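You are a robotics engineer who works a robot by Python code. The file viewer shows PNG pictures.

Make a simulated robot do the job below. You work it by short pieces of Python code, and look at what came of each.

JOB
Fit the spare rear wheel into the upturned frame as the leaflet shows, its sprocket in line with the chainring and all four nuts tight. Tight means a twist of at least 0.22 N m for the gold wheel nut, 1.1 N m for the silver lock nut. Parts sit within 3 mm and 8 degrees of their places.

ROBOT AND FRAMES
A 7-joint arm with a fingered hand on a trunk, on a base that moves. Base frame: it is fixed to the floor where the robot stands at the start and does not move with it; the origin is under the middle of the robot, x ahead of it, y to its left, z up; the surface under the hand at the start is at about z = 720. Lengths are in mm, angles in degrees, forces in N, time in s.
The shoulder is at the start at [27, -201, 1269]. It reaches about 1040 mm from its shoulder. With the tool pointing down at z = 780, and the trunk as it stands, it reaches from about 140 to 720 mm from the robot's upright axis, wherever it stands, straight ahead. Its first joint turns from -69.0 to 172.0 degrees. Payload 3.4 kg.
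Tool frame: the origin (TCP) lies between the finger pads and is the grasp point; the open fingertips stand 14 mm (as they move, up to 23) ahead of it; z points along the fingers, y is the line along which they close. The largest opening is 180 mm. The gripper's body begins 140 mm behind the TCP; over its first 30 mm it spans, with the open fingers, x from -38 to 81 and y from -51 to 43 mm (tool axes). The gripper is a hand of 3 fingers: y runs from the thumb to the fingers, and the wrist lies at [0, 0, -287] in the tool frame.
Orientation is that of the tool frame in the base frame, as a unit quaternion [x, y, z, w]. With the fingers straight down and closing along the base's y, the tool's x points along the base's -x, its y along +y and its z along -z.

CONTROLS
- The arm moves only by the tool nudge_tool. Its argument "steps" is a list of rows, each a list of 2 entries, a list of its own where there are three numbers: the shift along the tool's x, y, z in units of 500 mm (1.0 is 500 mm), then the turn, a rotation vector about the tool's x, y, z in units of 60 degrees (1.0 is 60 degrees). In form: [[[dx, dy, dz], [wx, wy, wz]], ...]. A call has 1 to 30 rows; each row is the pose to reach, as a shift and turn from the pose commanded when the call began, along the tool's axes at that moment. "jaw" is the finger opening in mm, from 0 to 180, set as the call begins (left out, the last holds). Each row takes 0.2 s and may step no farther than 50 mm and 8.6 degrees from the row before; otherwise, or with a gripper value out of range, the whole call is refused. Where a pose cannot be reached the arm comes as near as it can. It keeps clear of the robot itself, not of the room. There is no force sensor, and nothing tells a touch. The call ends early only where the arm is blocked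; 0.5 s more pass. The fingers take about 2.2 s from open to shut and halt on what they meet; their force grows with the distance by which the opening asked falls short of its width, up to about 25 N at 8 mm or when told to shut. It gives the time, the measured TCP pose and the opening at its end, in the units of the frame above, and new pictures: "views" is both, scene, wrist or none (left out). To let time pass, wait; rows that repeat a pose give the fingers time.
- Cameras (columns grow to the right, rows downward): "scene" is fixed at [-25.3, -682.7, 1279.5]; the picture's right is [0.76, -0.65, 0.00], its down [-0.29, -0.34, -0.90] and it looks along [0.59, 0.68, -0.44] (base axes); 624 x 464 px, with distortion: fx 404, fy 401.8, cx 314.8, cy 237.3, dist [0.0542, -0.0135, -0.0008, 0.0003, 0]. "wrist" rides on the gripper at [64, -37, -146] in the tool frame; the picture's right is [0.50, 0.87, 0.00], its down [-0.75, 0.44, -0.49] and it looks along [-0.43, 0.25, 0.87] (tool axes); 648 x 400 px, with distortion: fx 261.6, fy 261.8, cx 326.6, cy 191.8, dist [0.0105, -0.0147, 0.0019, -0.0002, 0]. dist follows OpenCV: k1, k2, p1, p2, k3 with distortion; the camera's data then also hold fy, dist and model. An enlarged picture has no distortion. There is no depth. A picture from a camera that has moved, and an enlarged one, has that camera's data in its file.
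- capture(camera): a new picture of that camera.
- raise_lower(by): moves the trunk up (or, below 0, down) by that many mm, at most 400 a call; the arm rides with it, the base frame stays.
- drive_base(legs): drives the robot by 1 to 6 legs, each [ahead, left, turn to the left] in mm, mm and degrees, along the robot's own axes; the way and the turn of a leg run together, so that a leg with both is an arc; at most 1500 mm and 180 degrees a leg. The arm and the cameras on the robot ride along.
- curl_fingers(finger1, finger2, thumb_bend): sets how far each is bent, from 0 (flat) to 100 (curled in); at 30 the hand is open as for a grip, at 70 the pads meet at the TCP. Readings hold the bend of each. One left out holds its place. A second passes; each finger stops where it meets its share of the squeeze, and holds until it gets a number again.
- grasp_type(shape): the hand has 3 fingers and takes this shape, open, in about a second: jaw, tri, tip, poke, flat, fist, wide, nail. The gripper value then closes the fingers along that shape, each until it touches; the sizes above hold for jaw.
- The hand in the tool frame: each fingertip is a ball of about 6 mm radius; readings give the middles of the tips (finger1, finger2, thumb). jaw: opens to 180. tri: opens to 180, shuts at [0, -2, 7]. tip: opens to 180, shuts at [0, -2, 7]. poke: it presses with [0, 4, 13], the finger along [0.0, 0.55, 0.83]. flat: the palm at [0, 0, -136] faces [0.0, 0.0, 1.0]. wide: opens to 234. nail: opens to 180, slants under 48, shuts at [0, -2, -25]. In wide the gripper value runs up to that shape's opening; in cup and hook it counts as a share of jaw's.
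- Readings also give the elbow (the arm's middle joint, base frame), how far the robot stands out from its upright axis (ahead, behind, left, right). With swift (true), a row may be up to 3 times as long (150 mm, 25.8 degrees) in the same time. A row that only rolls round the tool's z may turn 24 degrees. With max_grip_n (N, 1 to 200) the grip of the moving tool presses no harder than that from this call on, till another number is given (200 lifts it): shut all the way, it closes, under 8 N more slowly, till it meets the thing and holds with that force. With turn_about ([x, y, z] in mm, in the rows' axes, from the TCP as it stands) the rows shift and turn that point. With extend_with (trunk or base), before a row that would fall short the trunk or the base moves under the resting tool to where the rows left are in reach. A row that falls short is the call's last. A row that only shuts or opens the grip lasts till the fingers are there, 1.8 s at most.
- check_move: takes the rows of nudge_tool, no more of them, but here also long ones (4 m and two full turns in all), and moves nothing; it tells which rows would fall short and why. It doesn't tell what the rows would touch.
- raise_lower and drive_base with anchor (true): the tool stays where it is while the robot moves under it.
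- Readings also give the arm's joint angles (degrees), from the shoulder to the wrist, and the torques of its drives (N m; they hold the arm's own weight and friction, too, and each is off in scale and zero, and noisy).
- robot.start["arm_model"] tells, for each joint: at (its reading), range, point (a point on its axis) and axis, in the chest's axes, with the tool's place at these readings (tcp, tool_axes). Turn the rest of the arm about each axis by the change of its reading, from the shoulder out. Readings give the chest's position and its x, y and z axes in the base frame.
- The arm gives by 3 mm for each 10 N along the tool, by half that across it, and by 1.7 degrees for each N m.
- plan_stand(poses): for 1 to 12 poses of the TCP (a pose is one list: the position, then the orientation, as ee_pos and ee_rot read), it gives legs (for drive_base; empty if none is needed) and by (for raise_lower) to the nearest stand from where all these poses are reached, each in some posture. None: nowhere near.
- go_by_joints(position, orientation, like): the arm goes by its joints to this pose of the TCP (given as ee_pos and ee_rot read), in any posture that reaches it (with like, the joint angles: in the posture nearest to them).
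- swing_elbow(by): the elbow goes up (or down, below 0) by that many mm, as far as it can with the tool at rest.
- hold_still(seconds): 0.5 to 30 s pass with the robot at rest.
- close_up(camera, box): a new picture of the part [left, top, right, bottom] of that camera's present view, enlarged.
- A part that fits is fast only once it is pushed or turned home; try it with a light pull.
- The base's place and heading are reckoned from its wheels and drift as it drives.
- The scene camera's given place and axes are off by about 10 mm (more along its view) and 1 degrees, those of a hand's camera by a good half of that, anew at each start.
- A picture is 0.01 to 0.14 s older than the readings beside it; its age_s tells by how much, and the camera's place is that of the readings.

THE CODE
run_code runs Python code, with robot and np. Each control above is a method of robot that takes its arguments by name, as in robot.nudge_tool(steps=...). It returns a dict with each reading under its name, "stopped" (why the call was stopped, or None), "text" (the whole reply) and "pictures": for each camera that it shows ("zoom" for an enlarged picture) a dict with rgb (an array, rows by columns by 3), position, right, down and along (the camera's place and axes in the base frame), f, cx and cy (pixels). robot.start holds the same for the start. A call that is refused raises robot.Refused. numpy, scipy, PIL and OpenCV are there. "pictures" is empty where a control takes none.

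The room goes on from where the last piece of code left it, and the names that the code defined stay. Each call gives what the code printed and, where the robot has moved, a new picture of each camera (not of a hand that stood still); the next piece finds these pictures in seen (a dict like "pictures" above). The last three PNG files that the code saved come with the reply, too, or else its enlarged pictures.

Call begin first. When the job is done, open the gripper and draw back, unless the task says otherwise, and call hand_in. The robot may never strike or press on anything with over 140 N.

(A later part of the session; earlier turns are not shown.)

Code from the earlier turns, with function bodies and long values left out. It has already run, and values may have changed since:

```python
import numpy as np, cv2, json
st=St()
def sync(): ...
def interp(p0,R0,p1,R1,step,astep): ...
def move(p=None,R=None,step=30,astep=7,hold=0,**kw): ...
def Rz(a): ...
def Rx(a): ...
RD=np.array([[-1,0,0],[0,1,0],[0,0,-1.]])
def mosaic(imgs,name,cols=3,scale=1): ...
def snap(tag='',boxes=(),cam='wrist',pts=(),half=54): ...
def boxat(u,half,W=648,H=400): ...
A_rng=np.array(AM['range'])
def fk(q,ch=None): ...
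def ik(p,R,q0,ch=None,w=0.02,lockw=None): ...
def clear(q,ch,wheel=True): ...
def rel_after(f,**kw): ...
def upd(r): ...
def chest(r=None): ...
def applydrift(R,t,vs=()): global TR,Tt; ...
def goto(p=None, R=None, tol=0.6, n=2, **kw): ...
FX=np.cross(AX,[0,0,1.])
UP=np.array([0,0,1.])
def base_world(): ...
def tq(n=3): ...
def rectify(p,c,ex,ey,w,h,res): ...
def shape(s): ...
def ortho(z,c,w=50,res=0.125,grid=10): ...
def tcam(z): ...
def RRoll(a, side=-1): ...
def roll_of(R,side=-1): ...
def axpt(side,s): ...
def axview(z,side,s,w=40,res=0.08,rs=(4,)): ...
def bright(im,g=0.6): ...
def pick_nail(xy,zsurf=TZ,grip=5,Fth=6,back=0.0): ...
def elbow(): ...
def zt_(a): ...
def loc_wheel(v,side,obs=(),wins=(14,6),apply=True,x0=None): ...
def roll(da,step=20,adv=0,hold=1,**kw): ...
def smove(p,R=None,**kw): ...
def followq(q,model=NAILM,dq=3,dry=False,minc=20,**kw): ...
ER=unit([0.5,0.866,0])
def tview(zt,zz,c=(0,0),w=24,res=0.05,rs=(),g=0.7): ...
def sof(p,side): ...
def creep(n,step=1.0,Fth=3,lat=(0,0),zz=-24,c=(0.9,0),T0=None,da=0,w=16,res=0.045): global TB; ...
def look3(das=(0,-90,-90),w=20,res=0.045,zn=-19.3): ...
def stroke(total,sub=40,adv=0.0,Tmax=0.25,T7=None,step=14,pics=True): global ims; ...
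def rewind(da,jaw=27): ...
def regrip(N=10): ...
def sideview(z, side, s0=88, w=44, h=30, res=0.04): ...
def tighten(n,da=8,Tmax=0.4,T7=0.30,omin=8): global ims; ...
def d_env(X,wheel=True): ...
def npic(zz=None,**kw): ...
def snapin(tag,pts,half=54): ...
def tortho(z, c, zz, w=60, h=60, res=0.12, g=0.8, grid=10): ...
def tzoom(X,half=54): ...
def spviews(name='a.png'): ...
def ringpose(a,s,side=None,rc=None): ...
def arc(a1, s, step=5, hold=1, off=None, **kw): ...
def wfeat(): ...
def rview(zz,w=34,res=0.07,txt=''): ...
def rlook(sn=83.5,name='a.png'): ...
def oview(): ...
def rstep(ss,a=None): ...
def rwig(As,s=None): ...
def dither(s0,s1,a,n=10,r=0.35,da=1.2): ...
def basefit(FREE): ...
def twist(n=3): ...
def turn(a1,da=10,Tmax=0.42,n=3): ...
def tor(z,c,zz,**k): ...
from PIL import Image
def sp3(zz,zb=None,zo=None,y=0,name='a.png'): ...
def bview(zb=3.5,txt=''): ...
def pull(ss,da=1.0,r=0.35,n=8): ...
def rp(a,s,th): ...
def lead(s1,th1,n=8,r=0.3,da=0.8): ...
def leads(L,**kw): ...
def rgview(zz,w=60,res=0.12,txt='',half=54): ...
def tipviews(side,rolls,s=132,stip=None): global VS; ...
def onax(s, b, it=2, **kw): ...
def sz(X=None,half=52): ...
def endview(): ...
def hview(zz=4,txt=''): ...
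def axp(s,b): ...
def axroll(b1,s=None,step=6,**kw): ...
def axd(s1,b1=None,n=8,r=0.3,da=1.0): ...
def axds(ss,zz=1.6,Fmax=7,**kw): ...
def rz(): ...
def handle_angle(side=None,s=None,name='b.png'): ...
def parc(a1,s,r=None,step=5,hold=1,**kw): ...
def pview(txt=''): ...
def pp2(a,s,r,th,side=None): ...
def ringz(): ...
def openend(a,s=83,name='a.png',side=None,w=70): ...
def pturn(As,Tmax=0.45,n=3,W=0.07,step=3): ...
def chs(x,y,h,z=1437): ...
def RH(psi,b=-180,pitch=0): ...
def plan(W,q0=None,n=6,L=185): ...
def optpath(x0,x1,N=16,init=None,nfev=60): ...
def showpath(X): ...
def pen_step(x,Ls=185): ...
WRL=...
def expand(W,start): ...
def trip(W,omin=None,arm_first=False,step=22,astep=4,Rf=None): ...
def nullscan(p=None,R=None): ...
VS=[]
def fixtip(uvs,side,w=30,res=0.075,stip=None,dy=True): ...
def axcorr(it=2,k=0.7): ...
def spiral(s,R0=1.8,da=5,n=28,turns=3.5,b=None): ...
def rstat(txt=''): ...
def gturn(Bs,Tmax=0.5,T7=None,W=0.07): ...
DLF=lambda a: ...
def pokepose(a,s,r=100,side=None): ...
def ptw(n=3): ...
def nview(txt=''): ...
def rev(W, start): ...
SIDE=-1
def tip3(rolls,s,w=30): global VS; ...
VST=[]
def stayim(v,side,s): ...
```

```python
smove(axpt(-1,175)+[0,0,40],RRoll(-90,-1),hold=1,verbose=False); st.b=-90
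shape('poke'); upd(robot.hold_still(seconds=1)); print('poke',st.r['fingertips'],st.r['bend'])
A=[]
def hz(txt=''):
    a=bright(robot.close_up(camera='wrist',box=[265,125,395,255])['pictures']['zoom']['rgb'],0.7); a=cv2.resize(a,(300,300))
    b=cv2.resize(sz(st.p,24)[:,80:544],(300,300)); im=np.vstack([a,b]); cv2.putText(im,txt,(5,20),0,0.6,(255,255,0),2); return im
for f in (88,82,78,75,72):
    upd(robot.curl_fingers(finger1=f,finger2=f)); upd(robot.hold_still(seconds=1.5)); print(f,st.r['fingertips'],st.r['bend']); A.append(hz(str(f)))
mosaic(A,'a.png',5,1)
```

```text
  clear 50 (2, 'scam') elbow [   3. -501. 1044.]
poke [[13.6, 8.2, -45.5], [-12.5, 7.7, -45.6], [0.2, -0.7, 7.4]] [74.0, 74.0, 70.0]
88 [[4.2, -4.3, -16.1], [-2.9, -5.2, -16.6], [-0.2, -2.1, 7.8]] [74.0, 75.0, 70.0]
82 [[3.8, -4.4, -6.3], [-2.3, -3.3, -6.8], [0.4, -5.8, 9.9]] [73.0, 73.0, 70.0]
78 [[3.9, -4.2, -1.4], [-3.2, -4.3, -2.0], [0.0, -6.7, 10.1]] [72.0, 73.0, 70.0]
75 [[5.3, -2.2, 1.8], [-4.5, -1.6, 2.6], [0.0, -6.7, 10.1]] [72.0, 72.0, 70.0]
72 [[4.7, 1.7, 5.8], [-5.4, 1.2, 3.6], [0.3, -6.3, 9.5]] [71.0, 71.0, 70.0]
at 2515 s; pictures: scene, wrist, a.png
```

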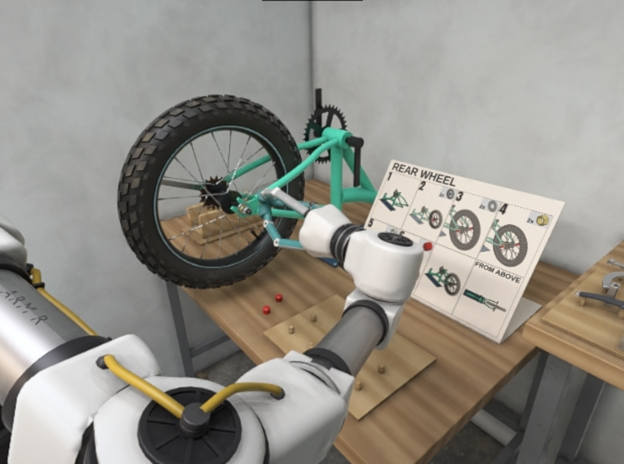

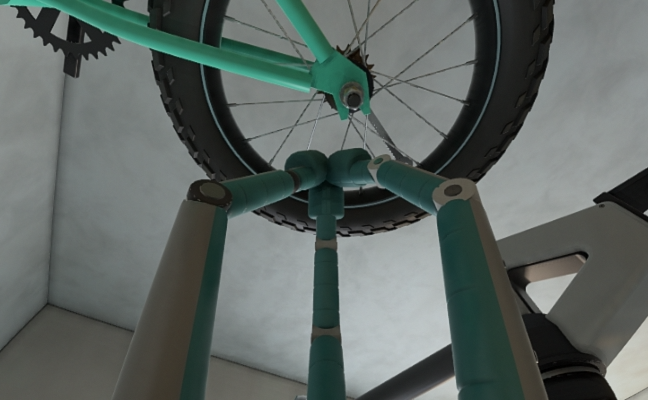

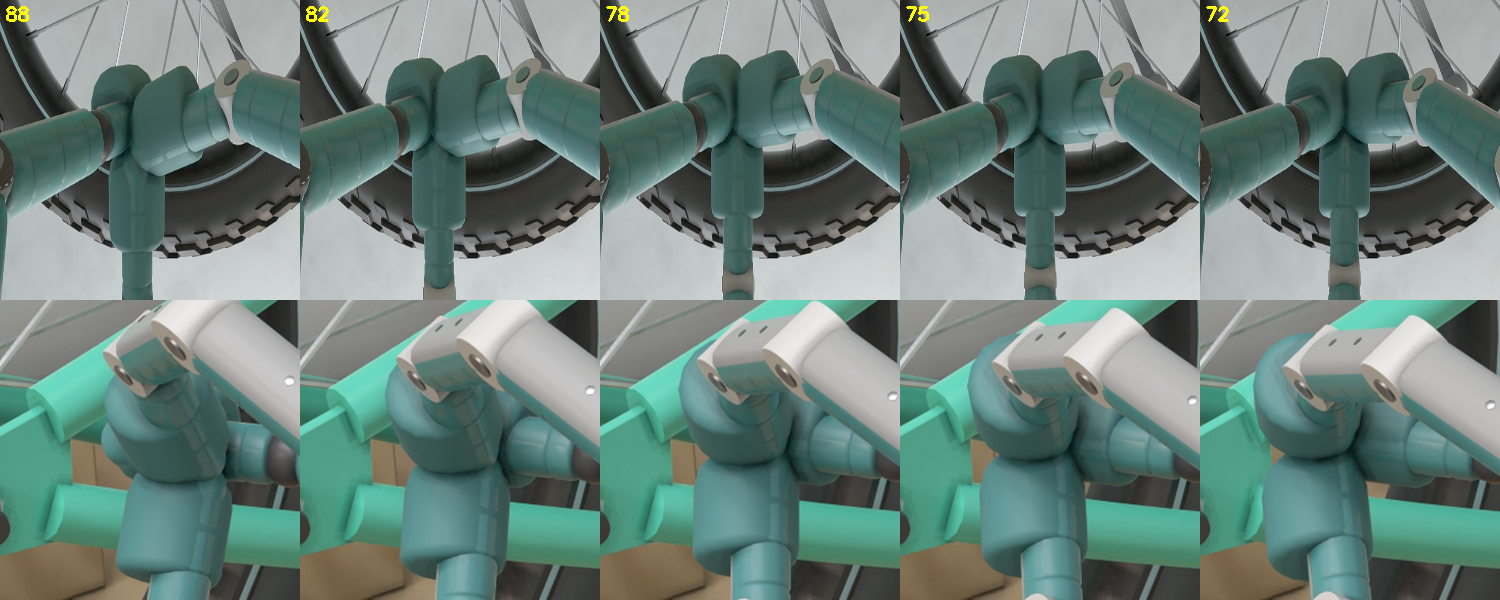

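```python
shape('nail'); move(jaw=27,hold=2,verbose=False)
R=Rz(90)@RD
smove((355,-130,955),Rx(70)@R,verbose=False); smove((380,-220,900),Rx(35)@R,verbose=False)
smove((385,-221,800),R,hold=2,verbose=False); print(st.q.round(0))
v=snap('s2',pts=[[394,-221,737]],half=90)
Image.fromarray(bright(ortho(v['zc'][0],[394,-221,729.4+9],150,0.17),0.8)).save('a.png')
```

```text
clear 49 (2, 'scam') elbow [   7. -503. 1062.]
  clear 58 (2, 'scam') elbow [  39. -495. 1096.]
  clear 133 (2, 'scam') elbow [ 117. -455. 1093.]
[ 83.  60. -78.  99. -97.  90.  36.]
at 2524 s; pictures: scene, wrist, a.png
```

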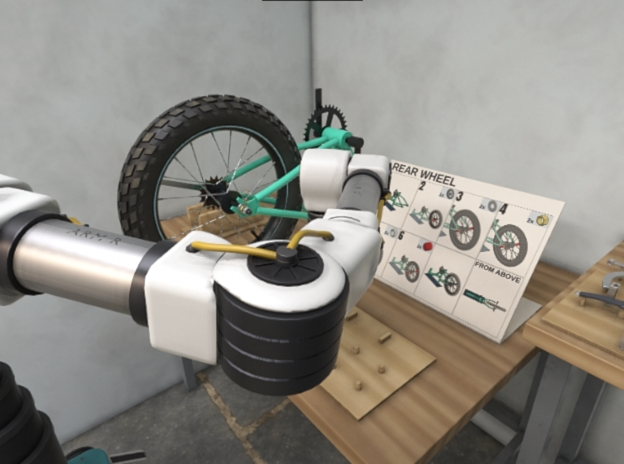

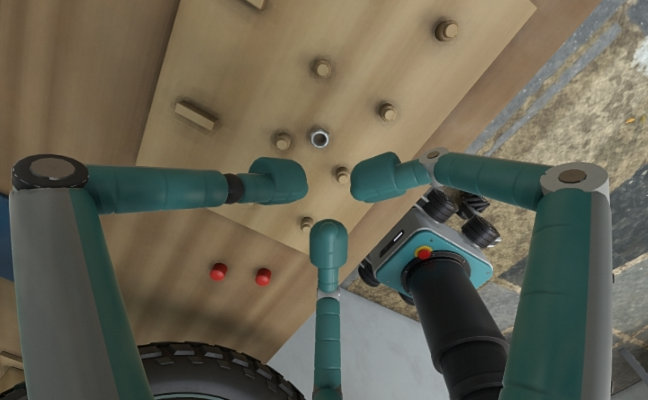

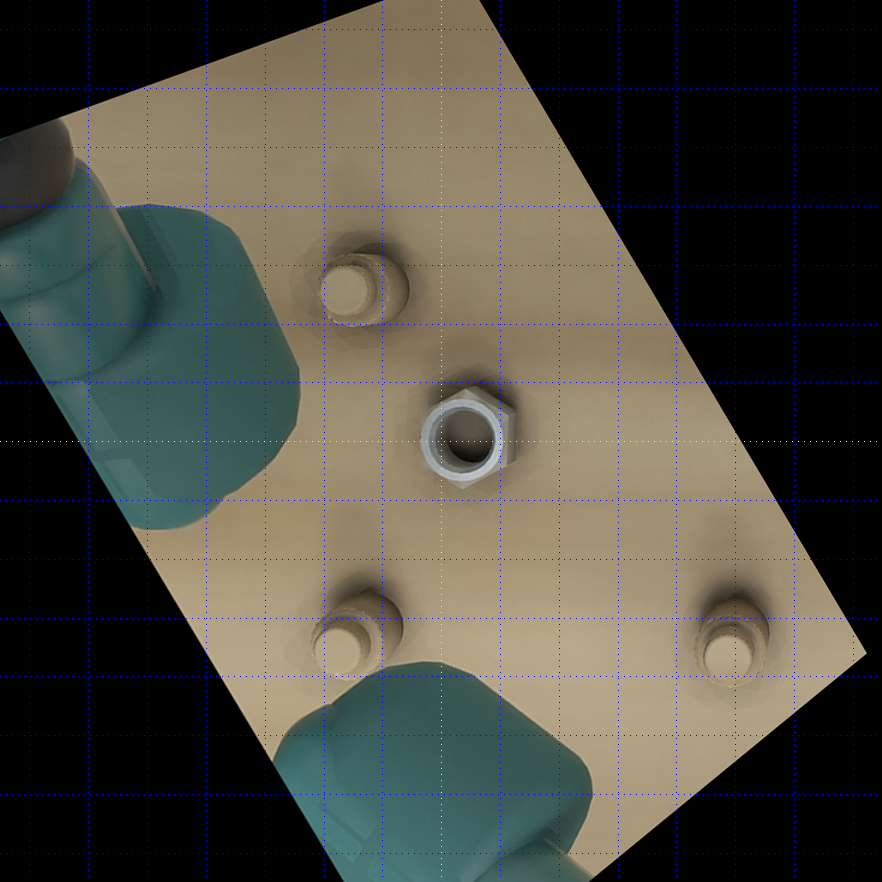

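```python
Rn=Rz(60)@RD; ZB=729.4
move((393.6,-224.4,775),Rn,hold=1,verbose=False); goto((393.6,-224.4,ZB+3),Rn,step=10)
v=snap('s2',pts=[[394,-224,ZB+8]],half=54); zt=tcam(v['z'][0]); zz=v['tp'][2]-(ZB+7+2); print(zz,v['tp'])
mosaic([tview(zt,zz,(0.85,0),30,0.06,(7.0,)),bright(ortho(v['zc'][0],[393.6,-224.4,ZB+9],30,0.06,5),0.8)],'a.png',2,1)
```

```text
t=2527 p [ 394.5 -225.   732.1] err [ 0.6  0.3 -0.4] werr [0.26, 0.02, 0.12] open 27.4 q [  76.1   57.7  -78.    94.6 -101.8   84.8   64.5]
-6.252159020103932 [ 393.9 -224.5  732.1]
at 2527 s; pictures: scene, wrist, a.png
```

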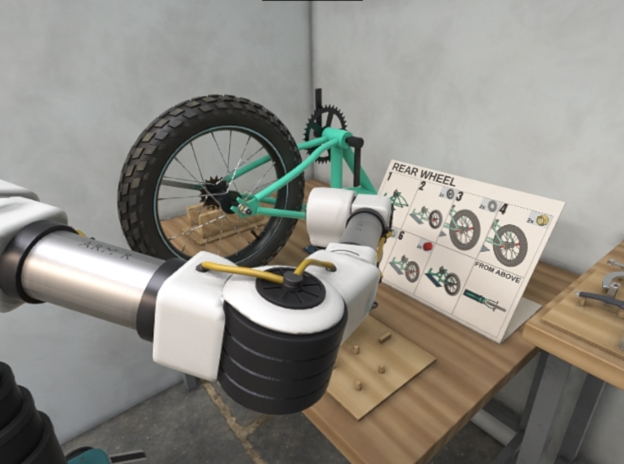

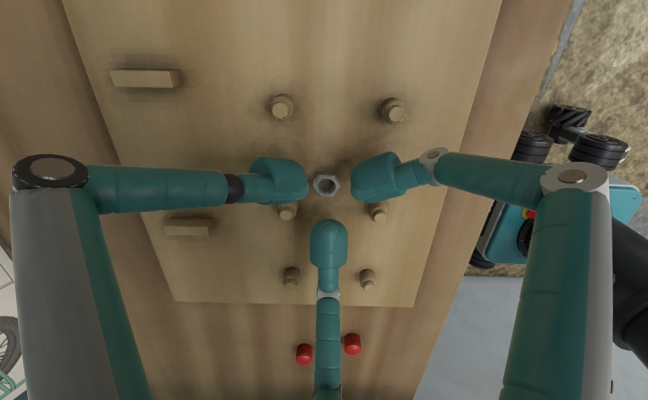

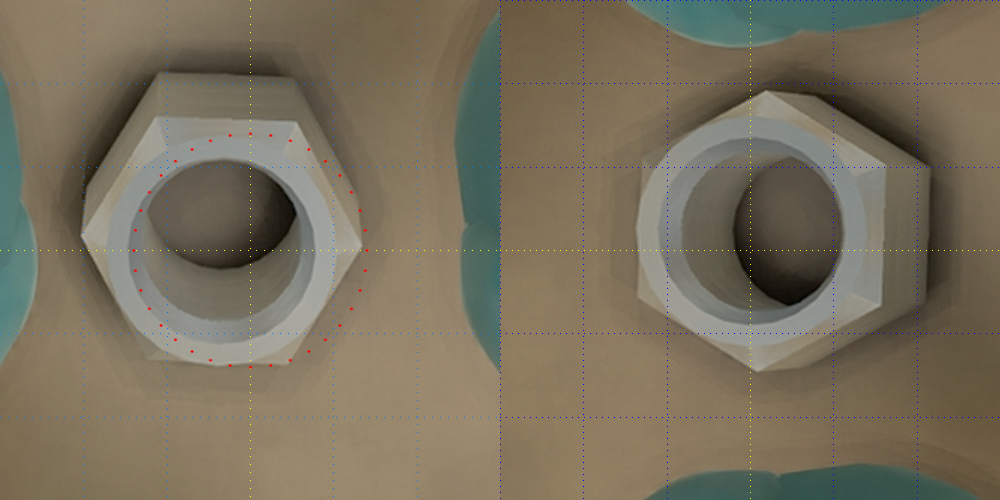

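```python
c=v['tp']+v['tR']@(ER*-1.6); print(c)
pick_nail(c[:2],zsurf=ZB+1)
```

```text
[ 395.5 -224.5  732.1]
t=2529 p [ 396.  -225.7  717.2] err [ 0.8 -0.1 -0.2] werr [0.26, 0.02, 0.12] open 27.4 q [  74.9   57.2  -78.3   93.4 -102.6   83.3   64. ]
[(-715.6, -0.4), (-715.2, 0.3), (-712.1, 0.4), (-711.5, 0.5), (-710.6, 0.4), (-711.2, 1.3), (-711.5, 3.7), (-710.6, 4.7), (-710.5, 7.0)]
t=2539 p [ 394.2 -224.7  708.1] err [-1.1  0.9  1.2] werr [0.21, -0.14, 0.22] open 13.9 q [  74.1   56.8  -78.5   93.  -103.1   82.4   64. ]
t=2540 p [ 394.2 -224.9  721.3] err [-1.1  0.7 -1.6] werr [0.31, -0.08, 0.22] open 13.2 q [  74.9   57.5  -77.9   94.  -102.5   83.8   64.2]
[[10.9, 5.7, -25.3], [-9.8, 6.0, -24.8], [-0.3, -12.0, -25.7]]
at 2540 s; pictures: scene, wrist, a.png
```

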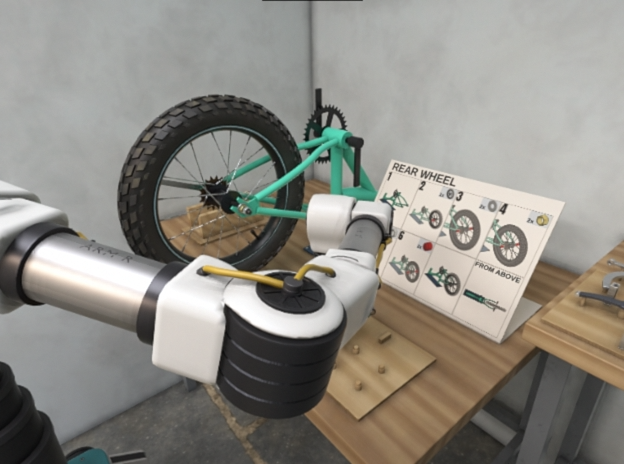

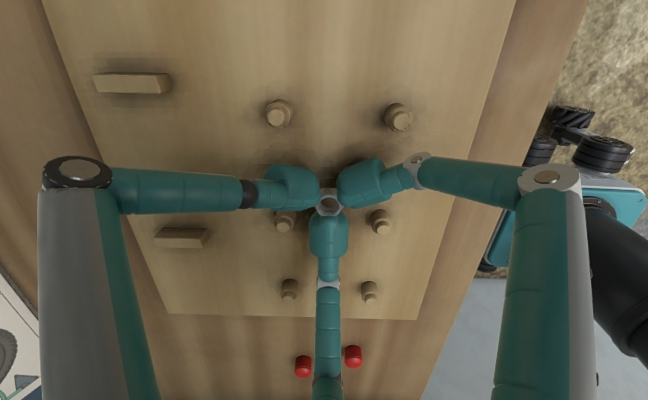

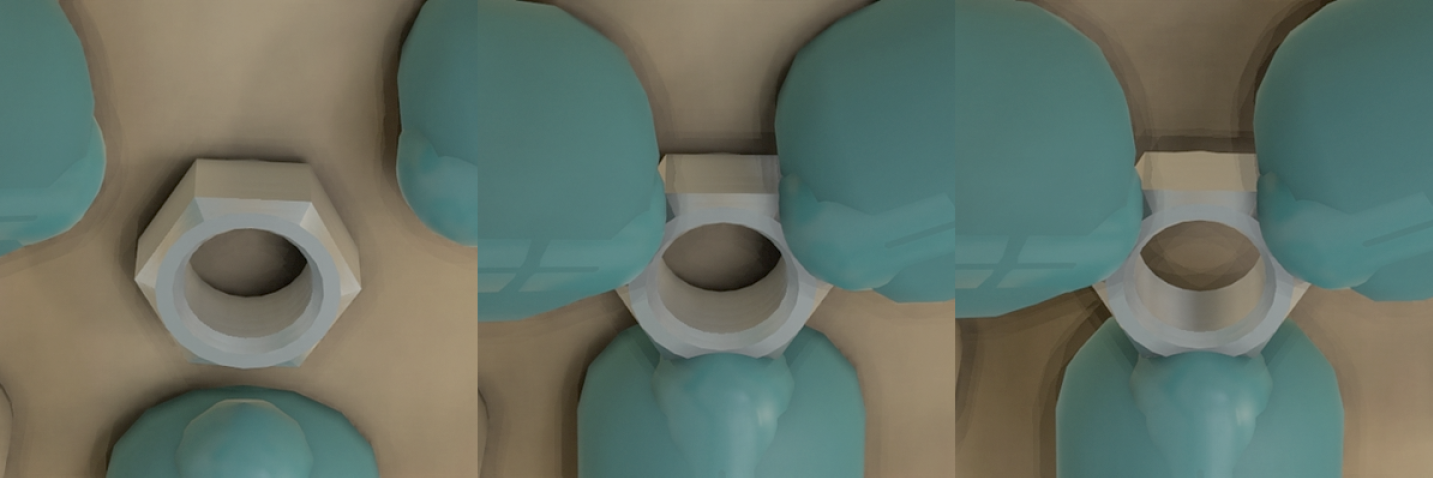

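```python
move(jaw=0,max_grip_n=8,hold=2,verbose=False)
smove((394,-224,800),Rn,verbose=False); R=Rz(120)@RD
smove((380,-220,900),Rx(35)@R,verbose=False); smove((355,-130,955),Rx(70)@R,verbose=False)
smove((354,-74,975),RH(90,-180),hold=1,verbose=False); print(st.q.round(0))
Image.fromarray(sz(axpt(-1,90),20)).save('b.png')
rel_after(robot.raise_lower,by=290)
trip(WRL[:4],omin=10,step=30,astep=5)
```

```text
clear 136 (2, 'scam') elbow [ 123. -455. 1086.]
  clear 60 (2, 'scam') elbow [  43. -495. 1090.]
  clear 50 (2, 'scam') elbow [   8. -498. 1063.]
  clear 68 (2, 'scam') elbow [  14. -478.  990.]
[  38.   65.  -48.   98.  -19.   65. -102.]
None [-146.6, 70.3, -2.0] [-146.7, 62.4, 1432.6] [592.0, 290.0, 269.0, 572.0]
t=2553 p [ 353.7  -73.  1262.8] err [0. 0. 0.] werr [0.0, 0.0, 0.0] open 13.4 q [ 26.2  49.7 -29.5  87.6 -36.2  75.  -89.1]
base [-142   66   -2] [ 354  -73 1263] [ 26  50 -30  88 -36  75 -89] clr 104 (2, 'scam') open 13.4 ch 1432
arm [-142   66   -2] [ 301  -60 1344] [ 32  52 -30  95 -34  80 -79] clr 97 (2, 'scam') open 13.4 ch 1432
base [-171   84   10] [ 300  -63 1344] [ 12  66 -13  96 -24  79 -87] clr 95 (2, 'scam') open 13.0 ch 1430
arm [-171   85   10] [ 229  -28 1365] [ 22  62 -20 101 -26  87 -82] clr 117 (2, 'scam') open 13.1 ch 1430
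base [-194  108   24] [ 224  -21 1366] [-21  64  25 104 -24  90 -83] clr 136 (2, 'scam') open 13.1 ch 1431
arm [-194  107   24] [ 189   13 1368] [ 10  72 -14 102 -18  97 -90] clr 187 (4, 'wheel') open 13.2 ch 1431
base [-193  126   40] [ 184   17 1369] [-33  54  44 107 -24 105 -77] clr 188 (4, 'wheel') open 13.2 ch 1431
arm [-192  125   40] [ 181  137 1354] [ 14  73 -21 103 -18  99 -90] clr 114 (4, 'wheel') open 13.2 ch 1430
at 2574 s; pictures: scene, wrist, b.png
```

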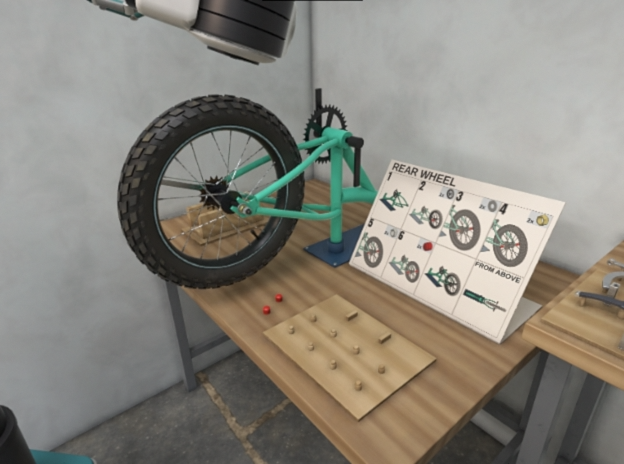

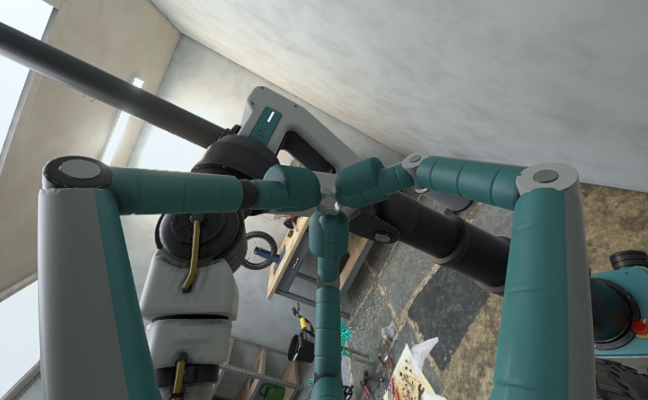

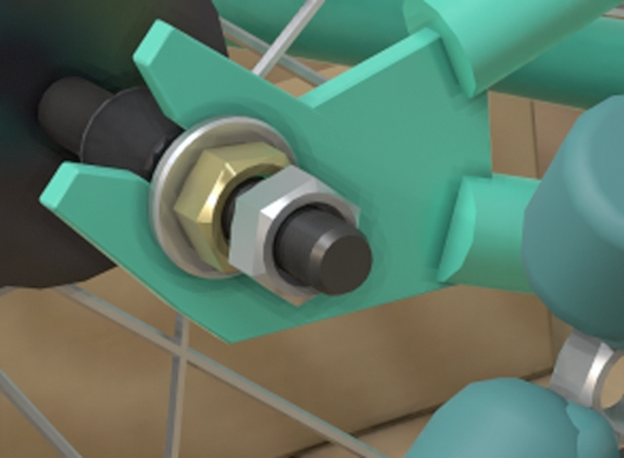

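```python
trip(WRL[4:7]+[(-160,207,90, 200,245,1045, 220,-164),(-144,224,98, 205,240,1035, 228,-164)],omin=10,step=30,astep=5)
def elbow_to(q1,by=6,n=5):
    for i in range(n):
        if st.q[0]>q1: break
        rel_after(robot.swing_elbow,by=by)
elbow_to(8)
SIDE=1; STL=102.8
trip([(-144,224,98, 255,228,1000, 253,-158)],omin=10)
v=snap('L'); x=loc_wheel(v,1,wins=(20,10,6),apply=False)
```

```text
base [-187  150   56] [ 178  136 1357] [-37  54  43 111 -24 107 -79] clr 116 (4, 'wheel') open 13.1 ch 1431
arm [-186  149   56] [ 175  254 1286] [  6  68 -18  98 -26 103 -93] clr 46 (3, 'wheel') open 13.1 ch 1432
base [-179  179   68] [ 177  255 1286] [-38  59  30 106 -28 106 -90] clr 38 (3, 'wheel') open 13.1 ch 1432
STOPPED stopped in row 5: the arm was blocked; the commanded pose is now the measured one ['stopped in row 5: the arm was blocked; the commanded pose is now the measured one']
Traceback (most recent call last):
  File "code338", line 1, in <module>
    trip(WRL[4:7]+[(-160,207,90, 200,245,1045, 220,-164),(-144,224,98, 205,240,1035, 228,-164)],omin=10,step=30,astep=5)
    ~~~~^^^^^^^^^^^^^^^^^^^^^^^^^^^^^^^^^^^^^^^^^^^^^^^^^^^^^^^^^^^^^^^^^^^^^^^^^^^^^^^^^^^^^^^^^^^^^^^^^^^^^^^^^^^^^^^^
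  File "code299", line 16, in trip
    f(w); c=clear(st.q,chest())
    ~^^^
  File "code299", line 13, in doarm
    if st.fail: raise RuntimeError('fell short')
                ^^^^^^^^^^^^^^^^^^^^^^^^^^^^^^^^
RuntimeError: fell short
at 2591 s; pictures: scene, wrist
```

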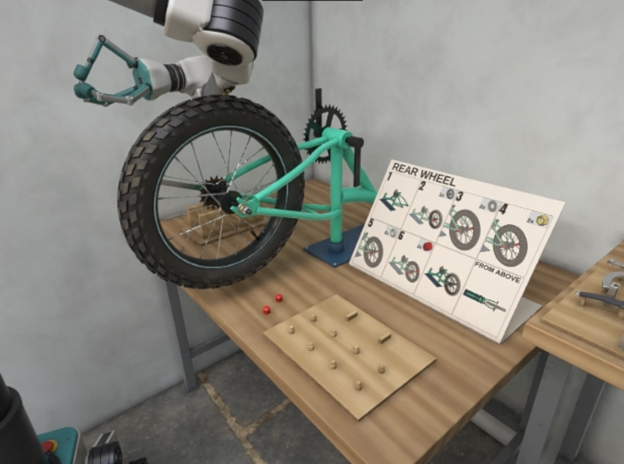

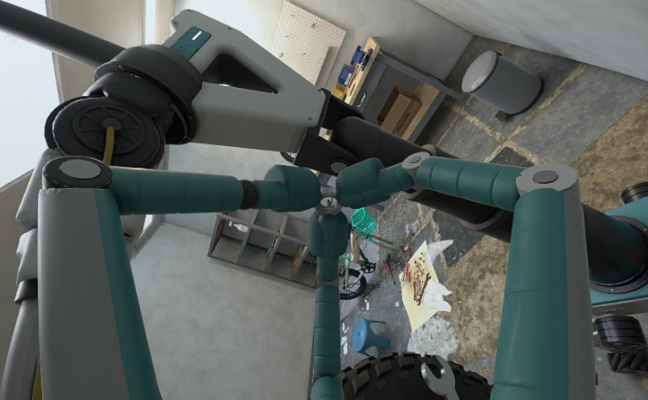

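```python
print(st.r['text']); print(st.p,st.q,clear(st.q,chest()),elbow())
Image.fromarray(cv2.resize(sz(np.array([356,100,1190.]),100),None,fx=1.4,fy=1.4)).save('a.png')
Image.fromarray(cv2.resize(sz(axpt(-1,60),45),None,fx=1.4,fy=1.4)).save('b.png')
```

```text
time_s: 2590.9
ee_pos: [165.3, 277.0, 1196.6]
ee_rot: [-0.511, -0.488, 0.549, 0.447]
opening: 12.8
shape: nail
bend: [73.0, 73.0, 48.0]
fingertips: [[9.9, 4.7, -25.9], [-10.5, 5.3, -25.4], [-0.1, -12.0, -25.4]]
joint angles: [-18.8, 71.1, -8.5, 95.3, -30.8, 106.8, -108.7]
joint torques: [7.57, 15.62, 7.91, 0.65, 0.68, 0.12, 0.29]
elbow: [338.9, -24.4, 1298.3]
joints allow a turn about the tool's z of: [290.0, -70.0]
trunk travel left (down, up): [-538.0, 4.0]
robot x, y, heading: [-182.9, 183.4, 67.5]
stands out: [414.0, 285.0, 262.0, 646.0]
chest position: [-173.9, 178.6, 1432.3]
chest axes: [[0.3853, 0.9228, -0.0001], [-0.9228, 0.3853, 0.0066], [0.0061, -0.0024, 1.0]]
stopped in row 5: the arm was blocked; the commanded pose is now the measured one
[ 168.7  274.8 1196.5] [ -18.8   71.1   -8.5   95.3  -30.8  106.8 -108.7] (np.float64(23.49467275289919), (3, 'wheel')) [ 344.3  -25.5 1298.2]
at 2591 s; pictures: a.png, b.png
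```

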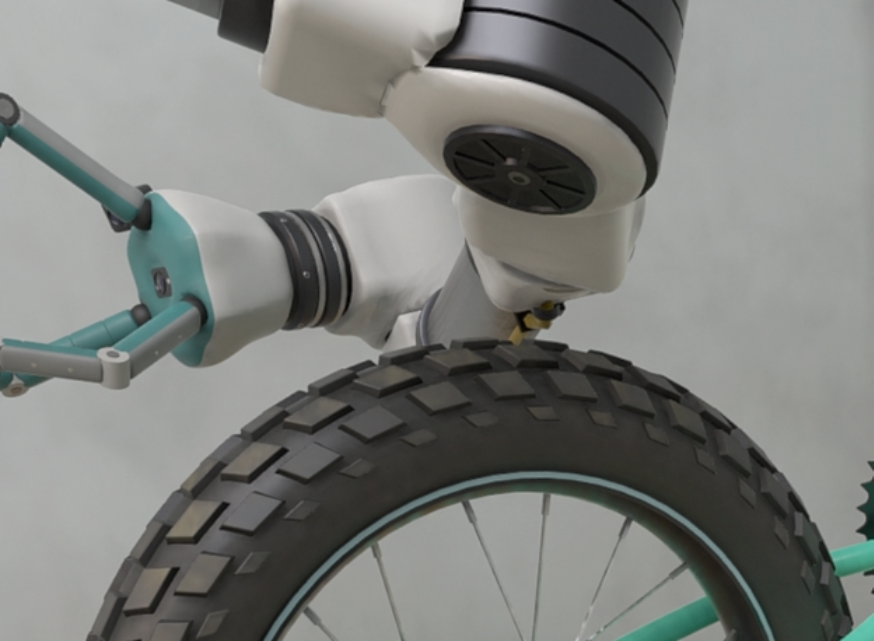

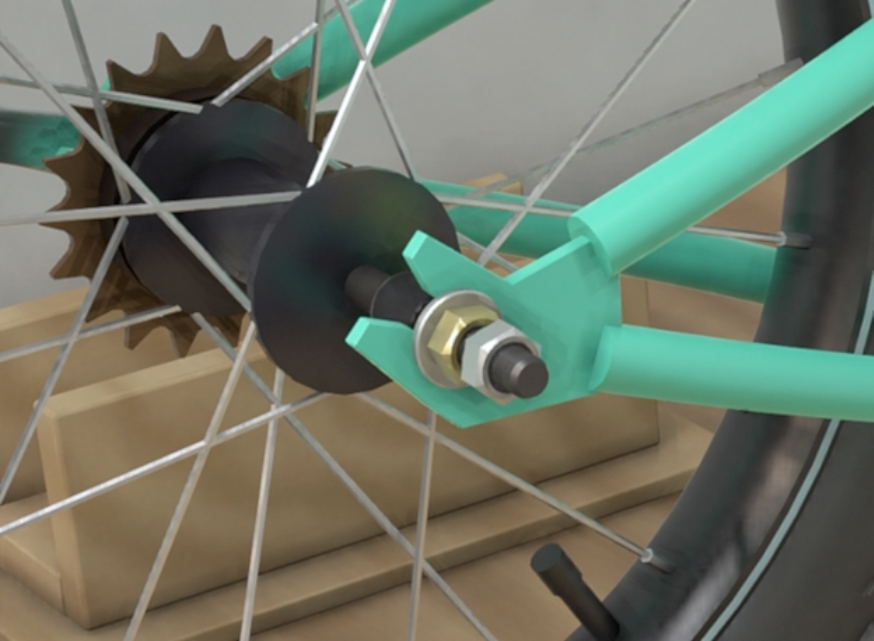

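```python
move(st.cp+[0,0,50],step=15,hold=1,verbose=False)
def elbow_q3(q3=-75,by=20,n=8):
    for i in range(n):
        if st.q[2]<q3: break
        z0=elbow()[2]; r=upd(robot.swing_elbow(by=by)); sync()
        if elbow()[2]-z0<2: break
    print('  elbow',elbow().round(0),st.q.round(0),round(clear(st.q,chest())[0]))
elbow_q3(-70)
def predict(p,R,n=6):
    q=st.q.copy(); ch=chest(); worst=(1e9,None); em=0
    for pp,RR in interp(st.cp,st.cR,np.array(p,float),R,max(5,np.linalg.norm(np.array(p)-st.cp)/n),8):
        q,e=ik(pp,RR,q,ch); c=clear(q,ch); em=max(em,e)
        if c[0]<worst[0]: worst=c
    return worst,q,em
def trip(W,omin=None,arm_first=False,step=22,astep=4,Rf=None,q3=-55,cmin=50):
    Rf=(lambda w:RH(w[6],w[7])) if Rf is None else Rf
    def dobase(w):
        b=np.array(base_world())
        if np.abs(b-np.array(w[:3])).max()>4:
            cp,cR=st.cp.copy(),st.cR.copy()
            bx,by,h0=b; dh=(w[2]-h0+180)%360-180; e=Rz(-w[2])@np.array([w[0]-bx,w[1]-by,0])
            legs=[[float(round(a,1)) for a in l] for l in [[0,0,dh],[e[0],e[1],0]] if np.abs(l).max()>0.5]
            r=upd(robot.drive_base(legs=legs,anchor=True)); sync()
            if r['stopped'] or np.linalg.norm(st.p-cp)>15: raise RuntimeError('base: %s %s'%(r['stopped'],(st.p-cp).round(0)))
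    def doarm(w):
        c,q,e=predict(w[3:6],Rf(w))
        if c[0]<cmin or e>1: raise RuntimeError('predicted clearance %s %s e%.1f'%(c,q.round(0),e))
        move(w[3:6],Rf(w),step=step,astep=astep,hold=1,verbose=False)
        if st.fail: raise RuntimeError('fell short')
    for w in W:
        for f in ((doarm,dobase) if arm_first else (dobase,doarm)):
            if q3 is not None and st.q[2]>q3 and not arm_first and f is dobase: elbow_q3(q3,by=15)
            f(w); c=clear(st.q,chest())
            print(f.__name__[2:],np.round(base_world()).astype(int),st.p.round(0).astype(int),st.q.round(0).astype(int),'clr',round(c[0]),c[1],'open',st.r['opening'])
            if omin and st.r['opening']<omin: raise RuntimeError('grip lost?')
            if c[0]<40: raise RuntimeError('too near')
print(predict(WRL[5][3:6],RH(187,-172)))
```

```text
elbow [ 374.  -15. 1405.] [ -45.   87.    9.  101.  -19.  101. -118.] 100
((np.float64(111.1113499624694), (3, 'wheel')), array([ -66. ,  108.4,    4.6,   95.2,   -7.7,   97. , -145.2]), np.float64(0.005137696637375005))
at 2598 s; pictures: scene, wrist
```

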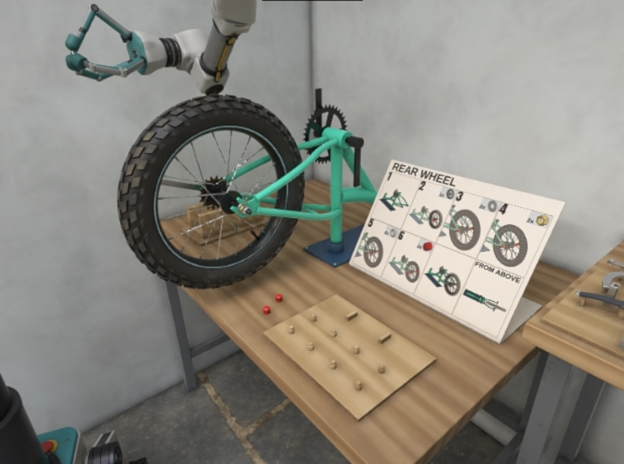

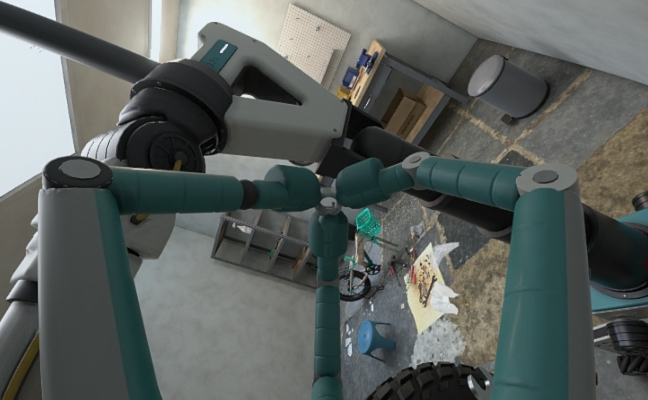

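```python
def nullcurve(p,R,q0,ch,n=40,h=5,show=2):
    out=[]
    for sg in (-1,1):
        q,e=ik(p,R,np.array(q0,float),ch); d=None; L=[]
        for i in range(n):
            pp,RR,pts,axs=fk(q,ch); J=np.r_[np.cross(axs,pp-pts).T/1000,axs.T]; v=np.linalg.svd(J)[2][-1]
            if d is None: v=v*np.sign(v[0])*sg
            elif v@d<0: v=-v
            d=v; qn=q+v*h
            if (qn<A_rng[:,0]).any() or (qn>A_rng[:,1]).any(): break
            q,e=ik(p,R,qn,ch); L.append(q.copy())
        out=L[::-1]+out if sg<0 else out+L
    for q in out[::show]: print(q.round(0).astype(int),fk(q,ch)[2][3].round(0).astype(int),round(clear(q,ch)[0]))
    return out
o=nullcurve(st.cp,st.cR,st.q,chest(),n=50,h=6,show=4)
print('other branch'); q,e=ik(st.cp,st.cR,np.array([30,95,-70,100,-15,98,-125.]),chest()); print(q.round(0),e); o=nullcurve(st.cp,st.cR,q,chest(),n=30,h=6,show=4)
```

```text
[ -63   90   24  100  -17  101 -121] [ 382  -10 1416] 107
[ -41   89    3  100  -17  101 -121] [ 381  -11 1413] 105
[ -27   82   -5   99  -22  104 -113] [ 370  -27 1372] 83
[-20  68   1  98 -30 109 -99] [ 340  -38 1291] 34
other branch
[  30.   90.  -70.  100.  -17.  101. -122.] 0.0009443765508240718
[ -50  136  -31  106   11  102 -171] [ 360  211 1586] 145
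[ -43  122  -25  104    3   99 -156] [ 383  130 1559] 145
[ -36  108  -19  102   -6   98 -141] [ 392   58 1508] 145
[ -29   95  -14  101  -14  100 -127] [ 387    4 1442] 121
[ -12   91  -27  100  -17  101 -122] [ 383   -7 1421] 110
[   5   90  -44  100  -17  101 -122] [ 382   -8 1419] 109
[  22   90  -61  100  -17  101 -122] [ 382   -9 1418] 109
[  43   90  -82  100  -17  101 -122] [ 382   -9 1418] 108
[  60   90  -99  100  -17  101 -122] [ 382   -9 1417] 108
[  77   90 -116  100  -17  101 -122] [ 382   -9 1417] 108
[  94   90 -133  100  -17  101 -122] [ 382   -9 1417] 108
at 2598 s; pictures: none, as the robot has not moved
```

```python
import io,contextlib
qlow=np.array([-27,82,-5,99,-22,104,-113.])
for d in ([0,0,25],[0,0,-25],[25,0,0],[-25,0,0],[0,25,0],[0,-25,0]):
    with contextlib.redirect_stdout(io.StringIO()): o=nullcurve(st.cp+np.array(d),st.cR,qlow,chest(),n=24,h=6)
    print(d,o[0].round(0)[:3],o[len(o)//2].round(0)[:3],o[-1].round(0)[:3],[round(fk(q)[2][3][2]) for q in (o[0],o[-1])])
```

```text
[0, 0, 25] [-66.  87.  32.] [-35.  81.   7.] [-15.  59.   8.] [1411, 1241]
[0, 0, -25] [-15.  57.   4.] [ 14.  88. -55.] [  72.   88. -115.] [1229, 1412]
[25, 0, 0] [  73.   89. -111.] [ 14.  89. -52.] [-15.  64.   2.] [1416, 1265]
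[-25, 0, 0] [-64.  89.  25.] [-28.  77.  -1.] [-15.  52.   9.] [1412, 1204]
[0, 25, 0] [-8. 55.  2.] [ 23.  86. -58.] [  81.   87. -119.] [1216, 1414]
[0, -25, 0] [-62.  84.  26.] [-40.  77.  11.] [-25.  62.  11.] [1399, 1263]
at 2598 s; pictures: none, as the robot has not moved
```

```python
def sw(by): 
    upd(robot.swing_elbow(by=by)); sync(); print('  elbow',elbow().round(0),st.q.round(0),round(clear(st.q,chest())[0]),st.r['stopped'])
sw(-25)
move(st.cp+[18,18,0],step=8,hold=1,verbose=False); print(st.q.round(0),clear(st.q,chest()))
for i in range(5):
    sw(12)
    if st.q[2]<-55 or st.q[0]<-45: break
```

```text
elbow [ 374.  -27. 1386.] [ -36.   84.    3.  101.  -21.  102. -115.] 91 None
[ -12.   80.  -16.   96.  -22.  105. -111.] (np.float64(83.4210855053663), (3, 'wheel'))
  elbow [ 373.   -8. 1371.] [ -10.   82.  -20.   96.  -21.  105. -113.] 89 None
  elbow [ 376.   -6. 1380.] [  -8.   84.  -24.   96.  -20.  104. -115.] 94 None
  elbow [ 377.   -7. 1387.] [  -3.   85.  -30.   96.  -19.  104. -116.] 99 None
  elbow [ 381.    1. 1397.] [   4.   86.  -39.   97.  -18.  103. -118.] 104 None
  elbow [ 384.    1. 1408.] [  27.   88.  -63.   97.  -17.  103. -120.] 109 None
at 2605 s; pictures: scene, wrist
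```

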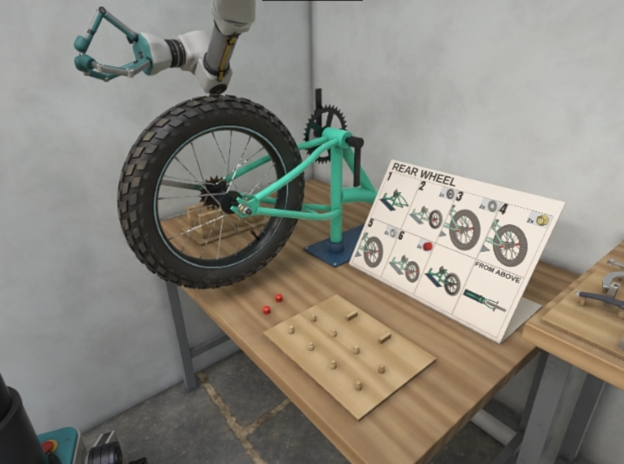

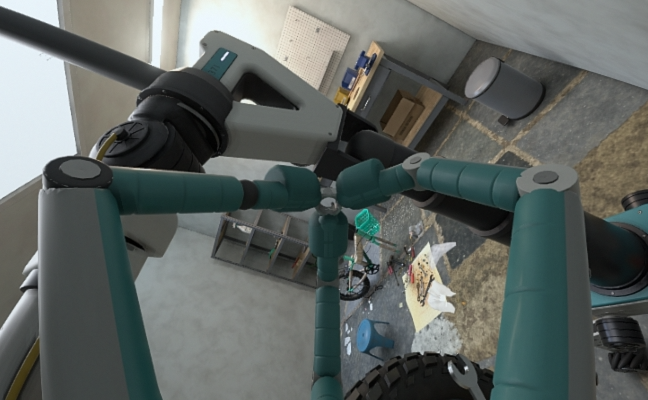

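```python
trip([(-179,179,68, 168,282,1200, 187,-172),(-168,190,80, 178,262,1100, 202,-168),(-160,207,90, 200,245,1045, 220,-164),(-144,224,98, 205,240,1035, 228,-164)],omin=10,step=16,astep=3,q3=None)
```

```text
base [-179  179   68] [ 188  293 1245] [  27   88  -63   97  -17  103 -120] clr 109 (3, 'wheel') open 13.1
arm [-179  179   68] [ 169  280 1201] [  24   85  -65   96  -21  101 -122] clr 81 (3, 'wheel') open 13.1
base [-165  187   80] [ 171  280 1200] [  14  102  -76  104  -13   95 -145] clr 137 (3, 'wheel') open 13.1
arm [-166  187   80] [ 176  264 1104] [  15   84  -72   88  -30  103 -138] clr 89 (2, 'wheel') open 13.1
base [-158  207   90] [ 178  263 1102] [   4   95  -82   94  -21   95 -156] clr 111 (4, 'frame') open 12.9
arm [-159  207   90] [ 199  247 1048] [   9   83  -76   83  -40  104 -147] clr 126 (2, 'wheel') open 12.9
base [-145  224   98] [ 199  247 1048] [  -1   89  -82   89  -32   93 -157] clr 133 (4, 'frame') open 12.9
arm [-146  224   98] [ 205  240 1037] [   2   86  -80   87  -40   96 -154] clr 125 (3, 'wall') open 12.9
at 2623 s; pictures: scene, wrist
```

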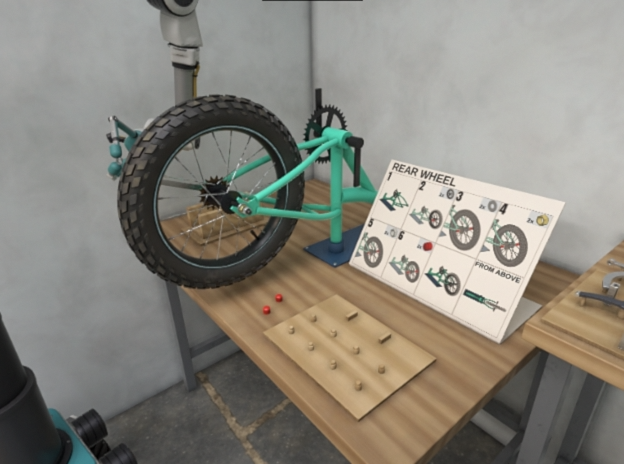

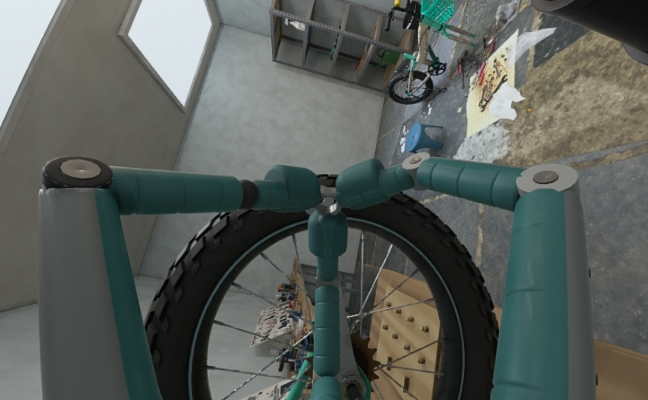

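```python
sw(6); SIDE=1; STL=102.8
trip([(-146,224,98, 255,228,1000, 253,-158)],omin=10,q3=None)
v=snap('L'); x=loc_wheel(v,1,wins=(20,10,6),apply=True)
st.off=np.zeros(3); RC=np.zeros(3)
print(predict(axpt(1,130),RRoll(-150,1)))
smove(axpt(1,130)+[-10,0,5],RRoll(-150,1),step=20,astep=4,hold=1,verbose=False); print(st.q.round(0))
if st.q[5]>106: sw(12)
st.s,st.b=130,-150; axroll(-150,128)
tip3([-150,-30,90],128)
mosaic([bright(axview(v['zc'][0],SIDE,83,w=30,res=0.075,rs=(8.66,)),0.6) for v in VS],'b.png',3,1)
```

```text
elbow [ 428.  333. 1381.] [   2.   86.  -80.   88.  -40.   96. -154.] 125 None
base [-146  224   98] [ 205  240 1037] [   2   86  -80   88  -40   96 -154] clr 125 (3, 'wall') open 12.9
arm [-146  224   98] [ 256  229 1001] [  10   76  -78   81  -65  108 -143] clr 74 (3, 'wall') open 12.8
loc_wheel [-3.26, 14.39, 1.12, 0.38] 164 med 0.04 []
((np.float64(60.77603742557335), (3, 'wall')), array([  11.7,   73.5,  -81.6,   70.6,  -82.6,  110. , -149.4]), np.float64(0.0006185888460169595))
  clear 84 (3, 'wall') elbow [ 402.  367. 1307.]
[  11.   74.  -81.   74.  -82.  110. -147.]
  elbow [ 395.  389. 1316.] [  26.   74. -100.   74.  -77.  106. -148.] 83 None
[  25.   74. -100.   72.  -77.  105. -149.] False
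[  28.   74. -104.   73.  -76.  104.  -29.] False
[  31.   74. -108.   73.  -75.  104.   91.] False
at 2635 s; pictures: scene, wrist, a.png, b.png
```

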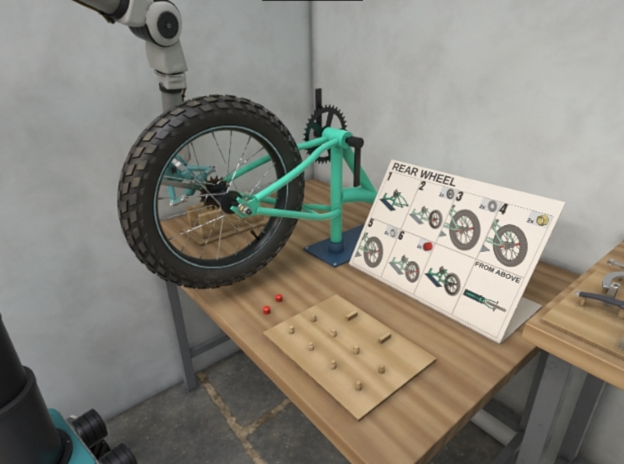

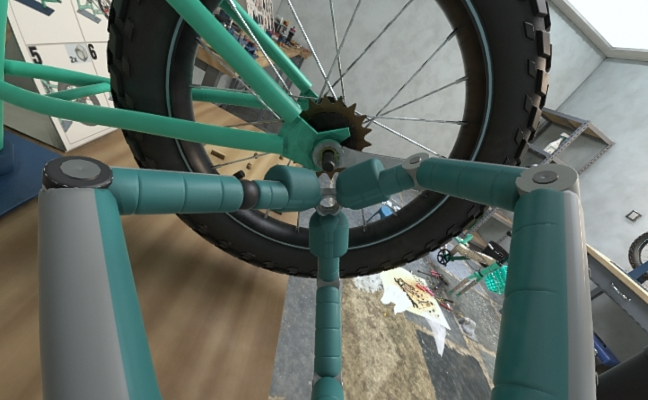

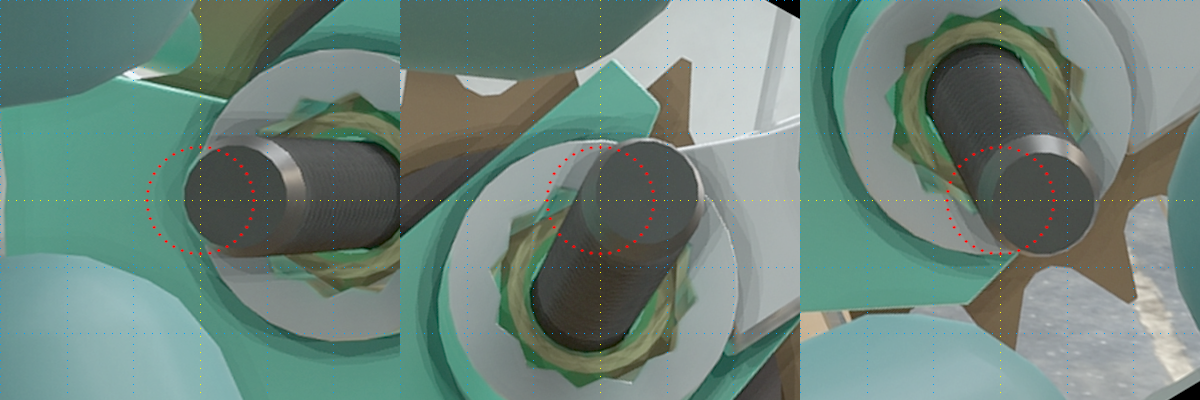

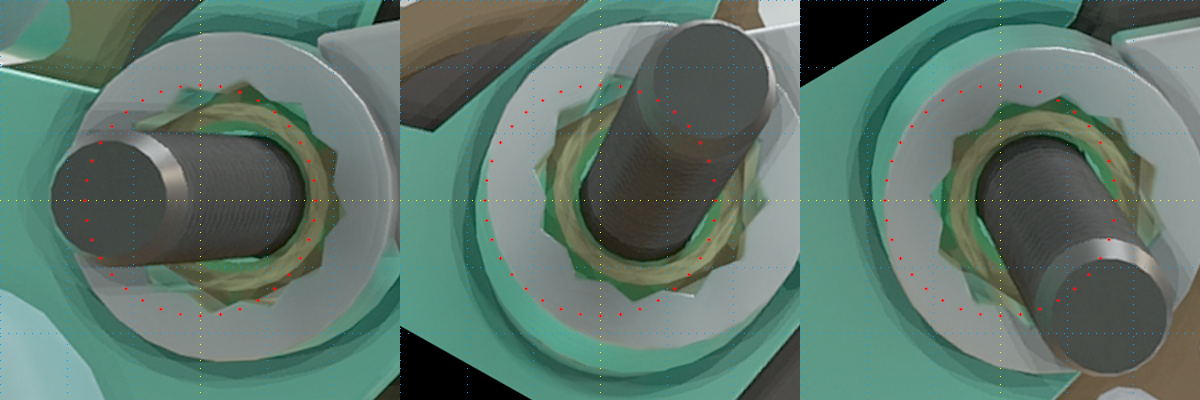

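```python
d=fixtip([(236,196),(247,192),(244,203)],1,stip=STL+2); applydrift(np.eye(3),d,VS)
st.off=np.array([1.2,1.0,0.3]); axroll(90,110); axroll(90,94); axcorr(); print(st.q.round(0),st.r['opening'])
v=snap('n',boxes=[boxat((329,195),40)]); zt=tcam(v['z'][0]); s=sof(v['tp'],SIDE); print(s)
mosaic([tview(zt,s-STL-2.0,(0.85,0),20,0.045,(3.85,4.7)),tview(zt,-21,(0.85,0),20,0.045,(4.7,7.1)),tview(zt,-27.5,(0.85,0),20,0.045,(4.7,7.1))],'a.png',3,1)
```

```text
tip [355.5 183.1 969.7] shift [ 3.1 -1.1 -0.2]
err [-0.9  1.7  1.2] off [ 3.1 -0.2 -2.2]
[  28.   75. -109.   76.  -75.  100.   91.] 13.0
93.71022300742807
at 2638 s; pictures: scene, wrist, a.png
```

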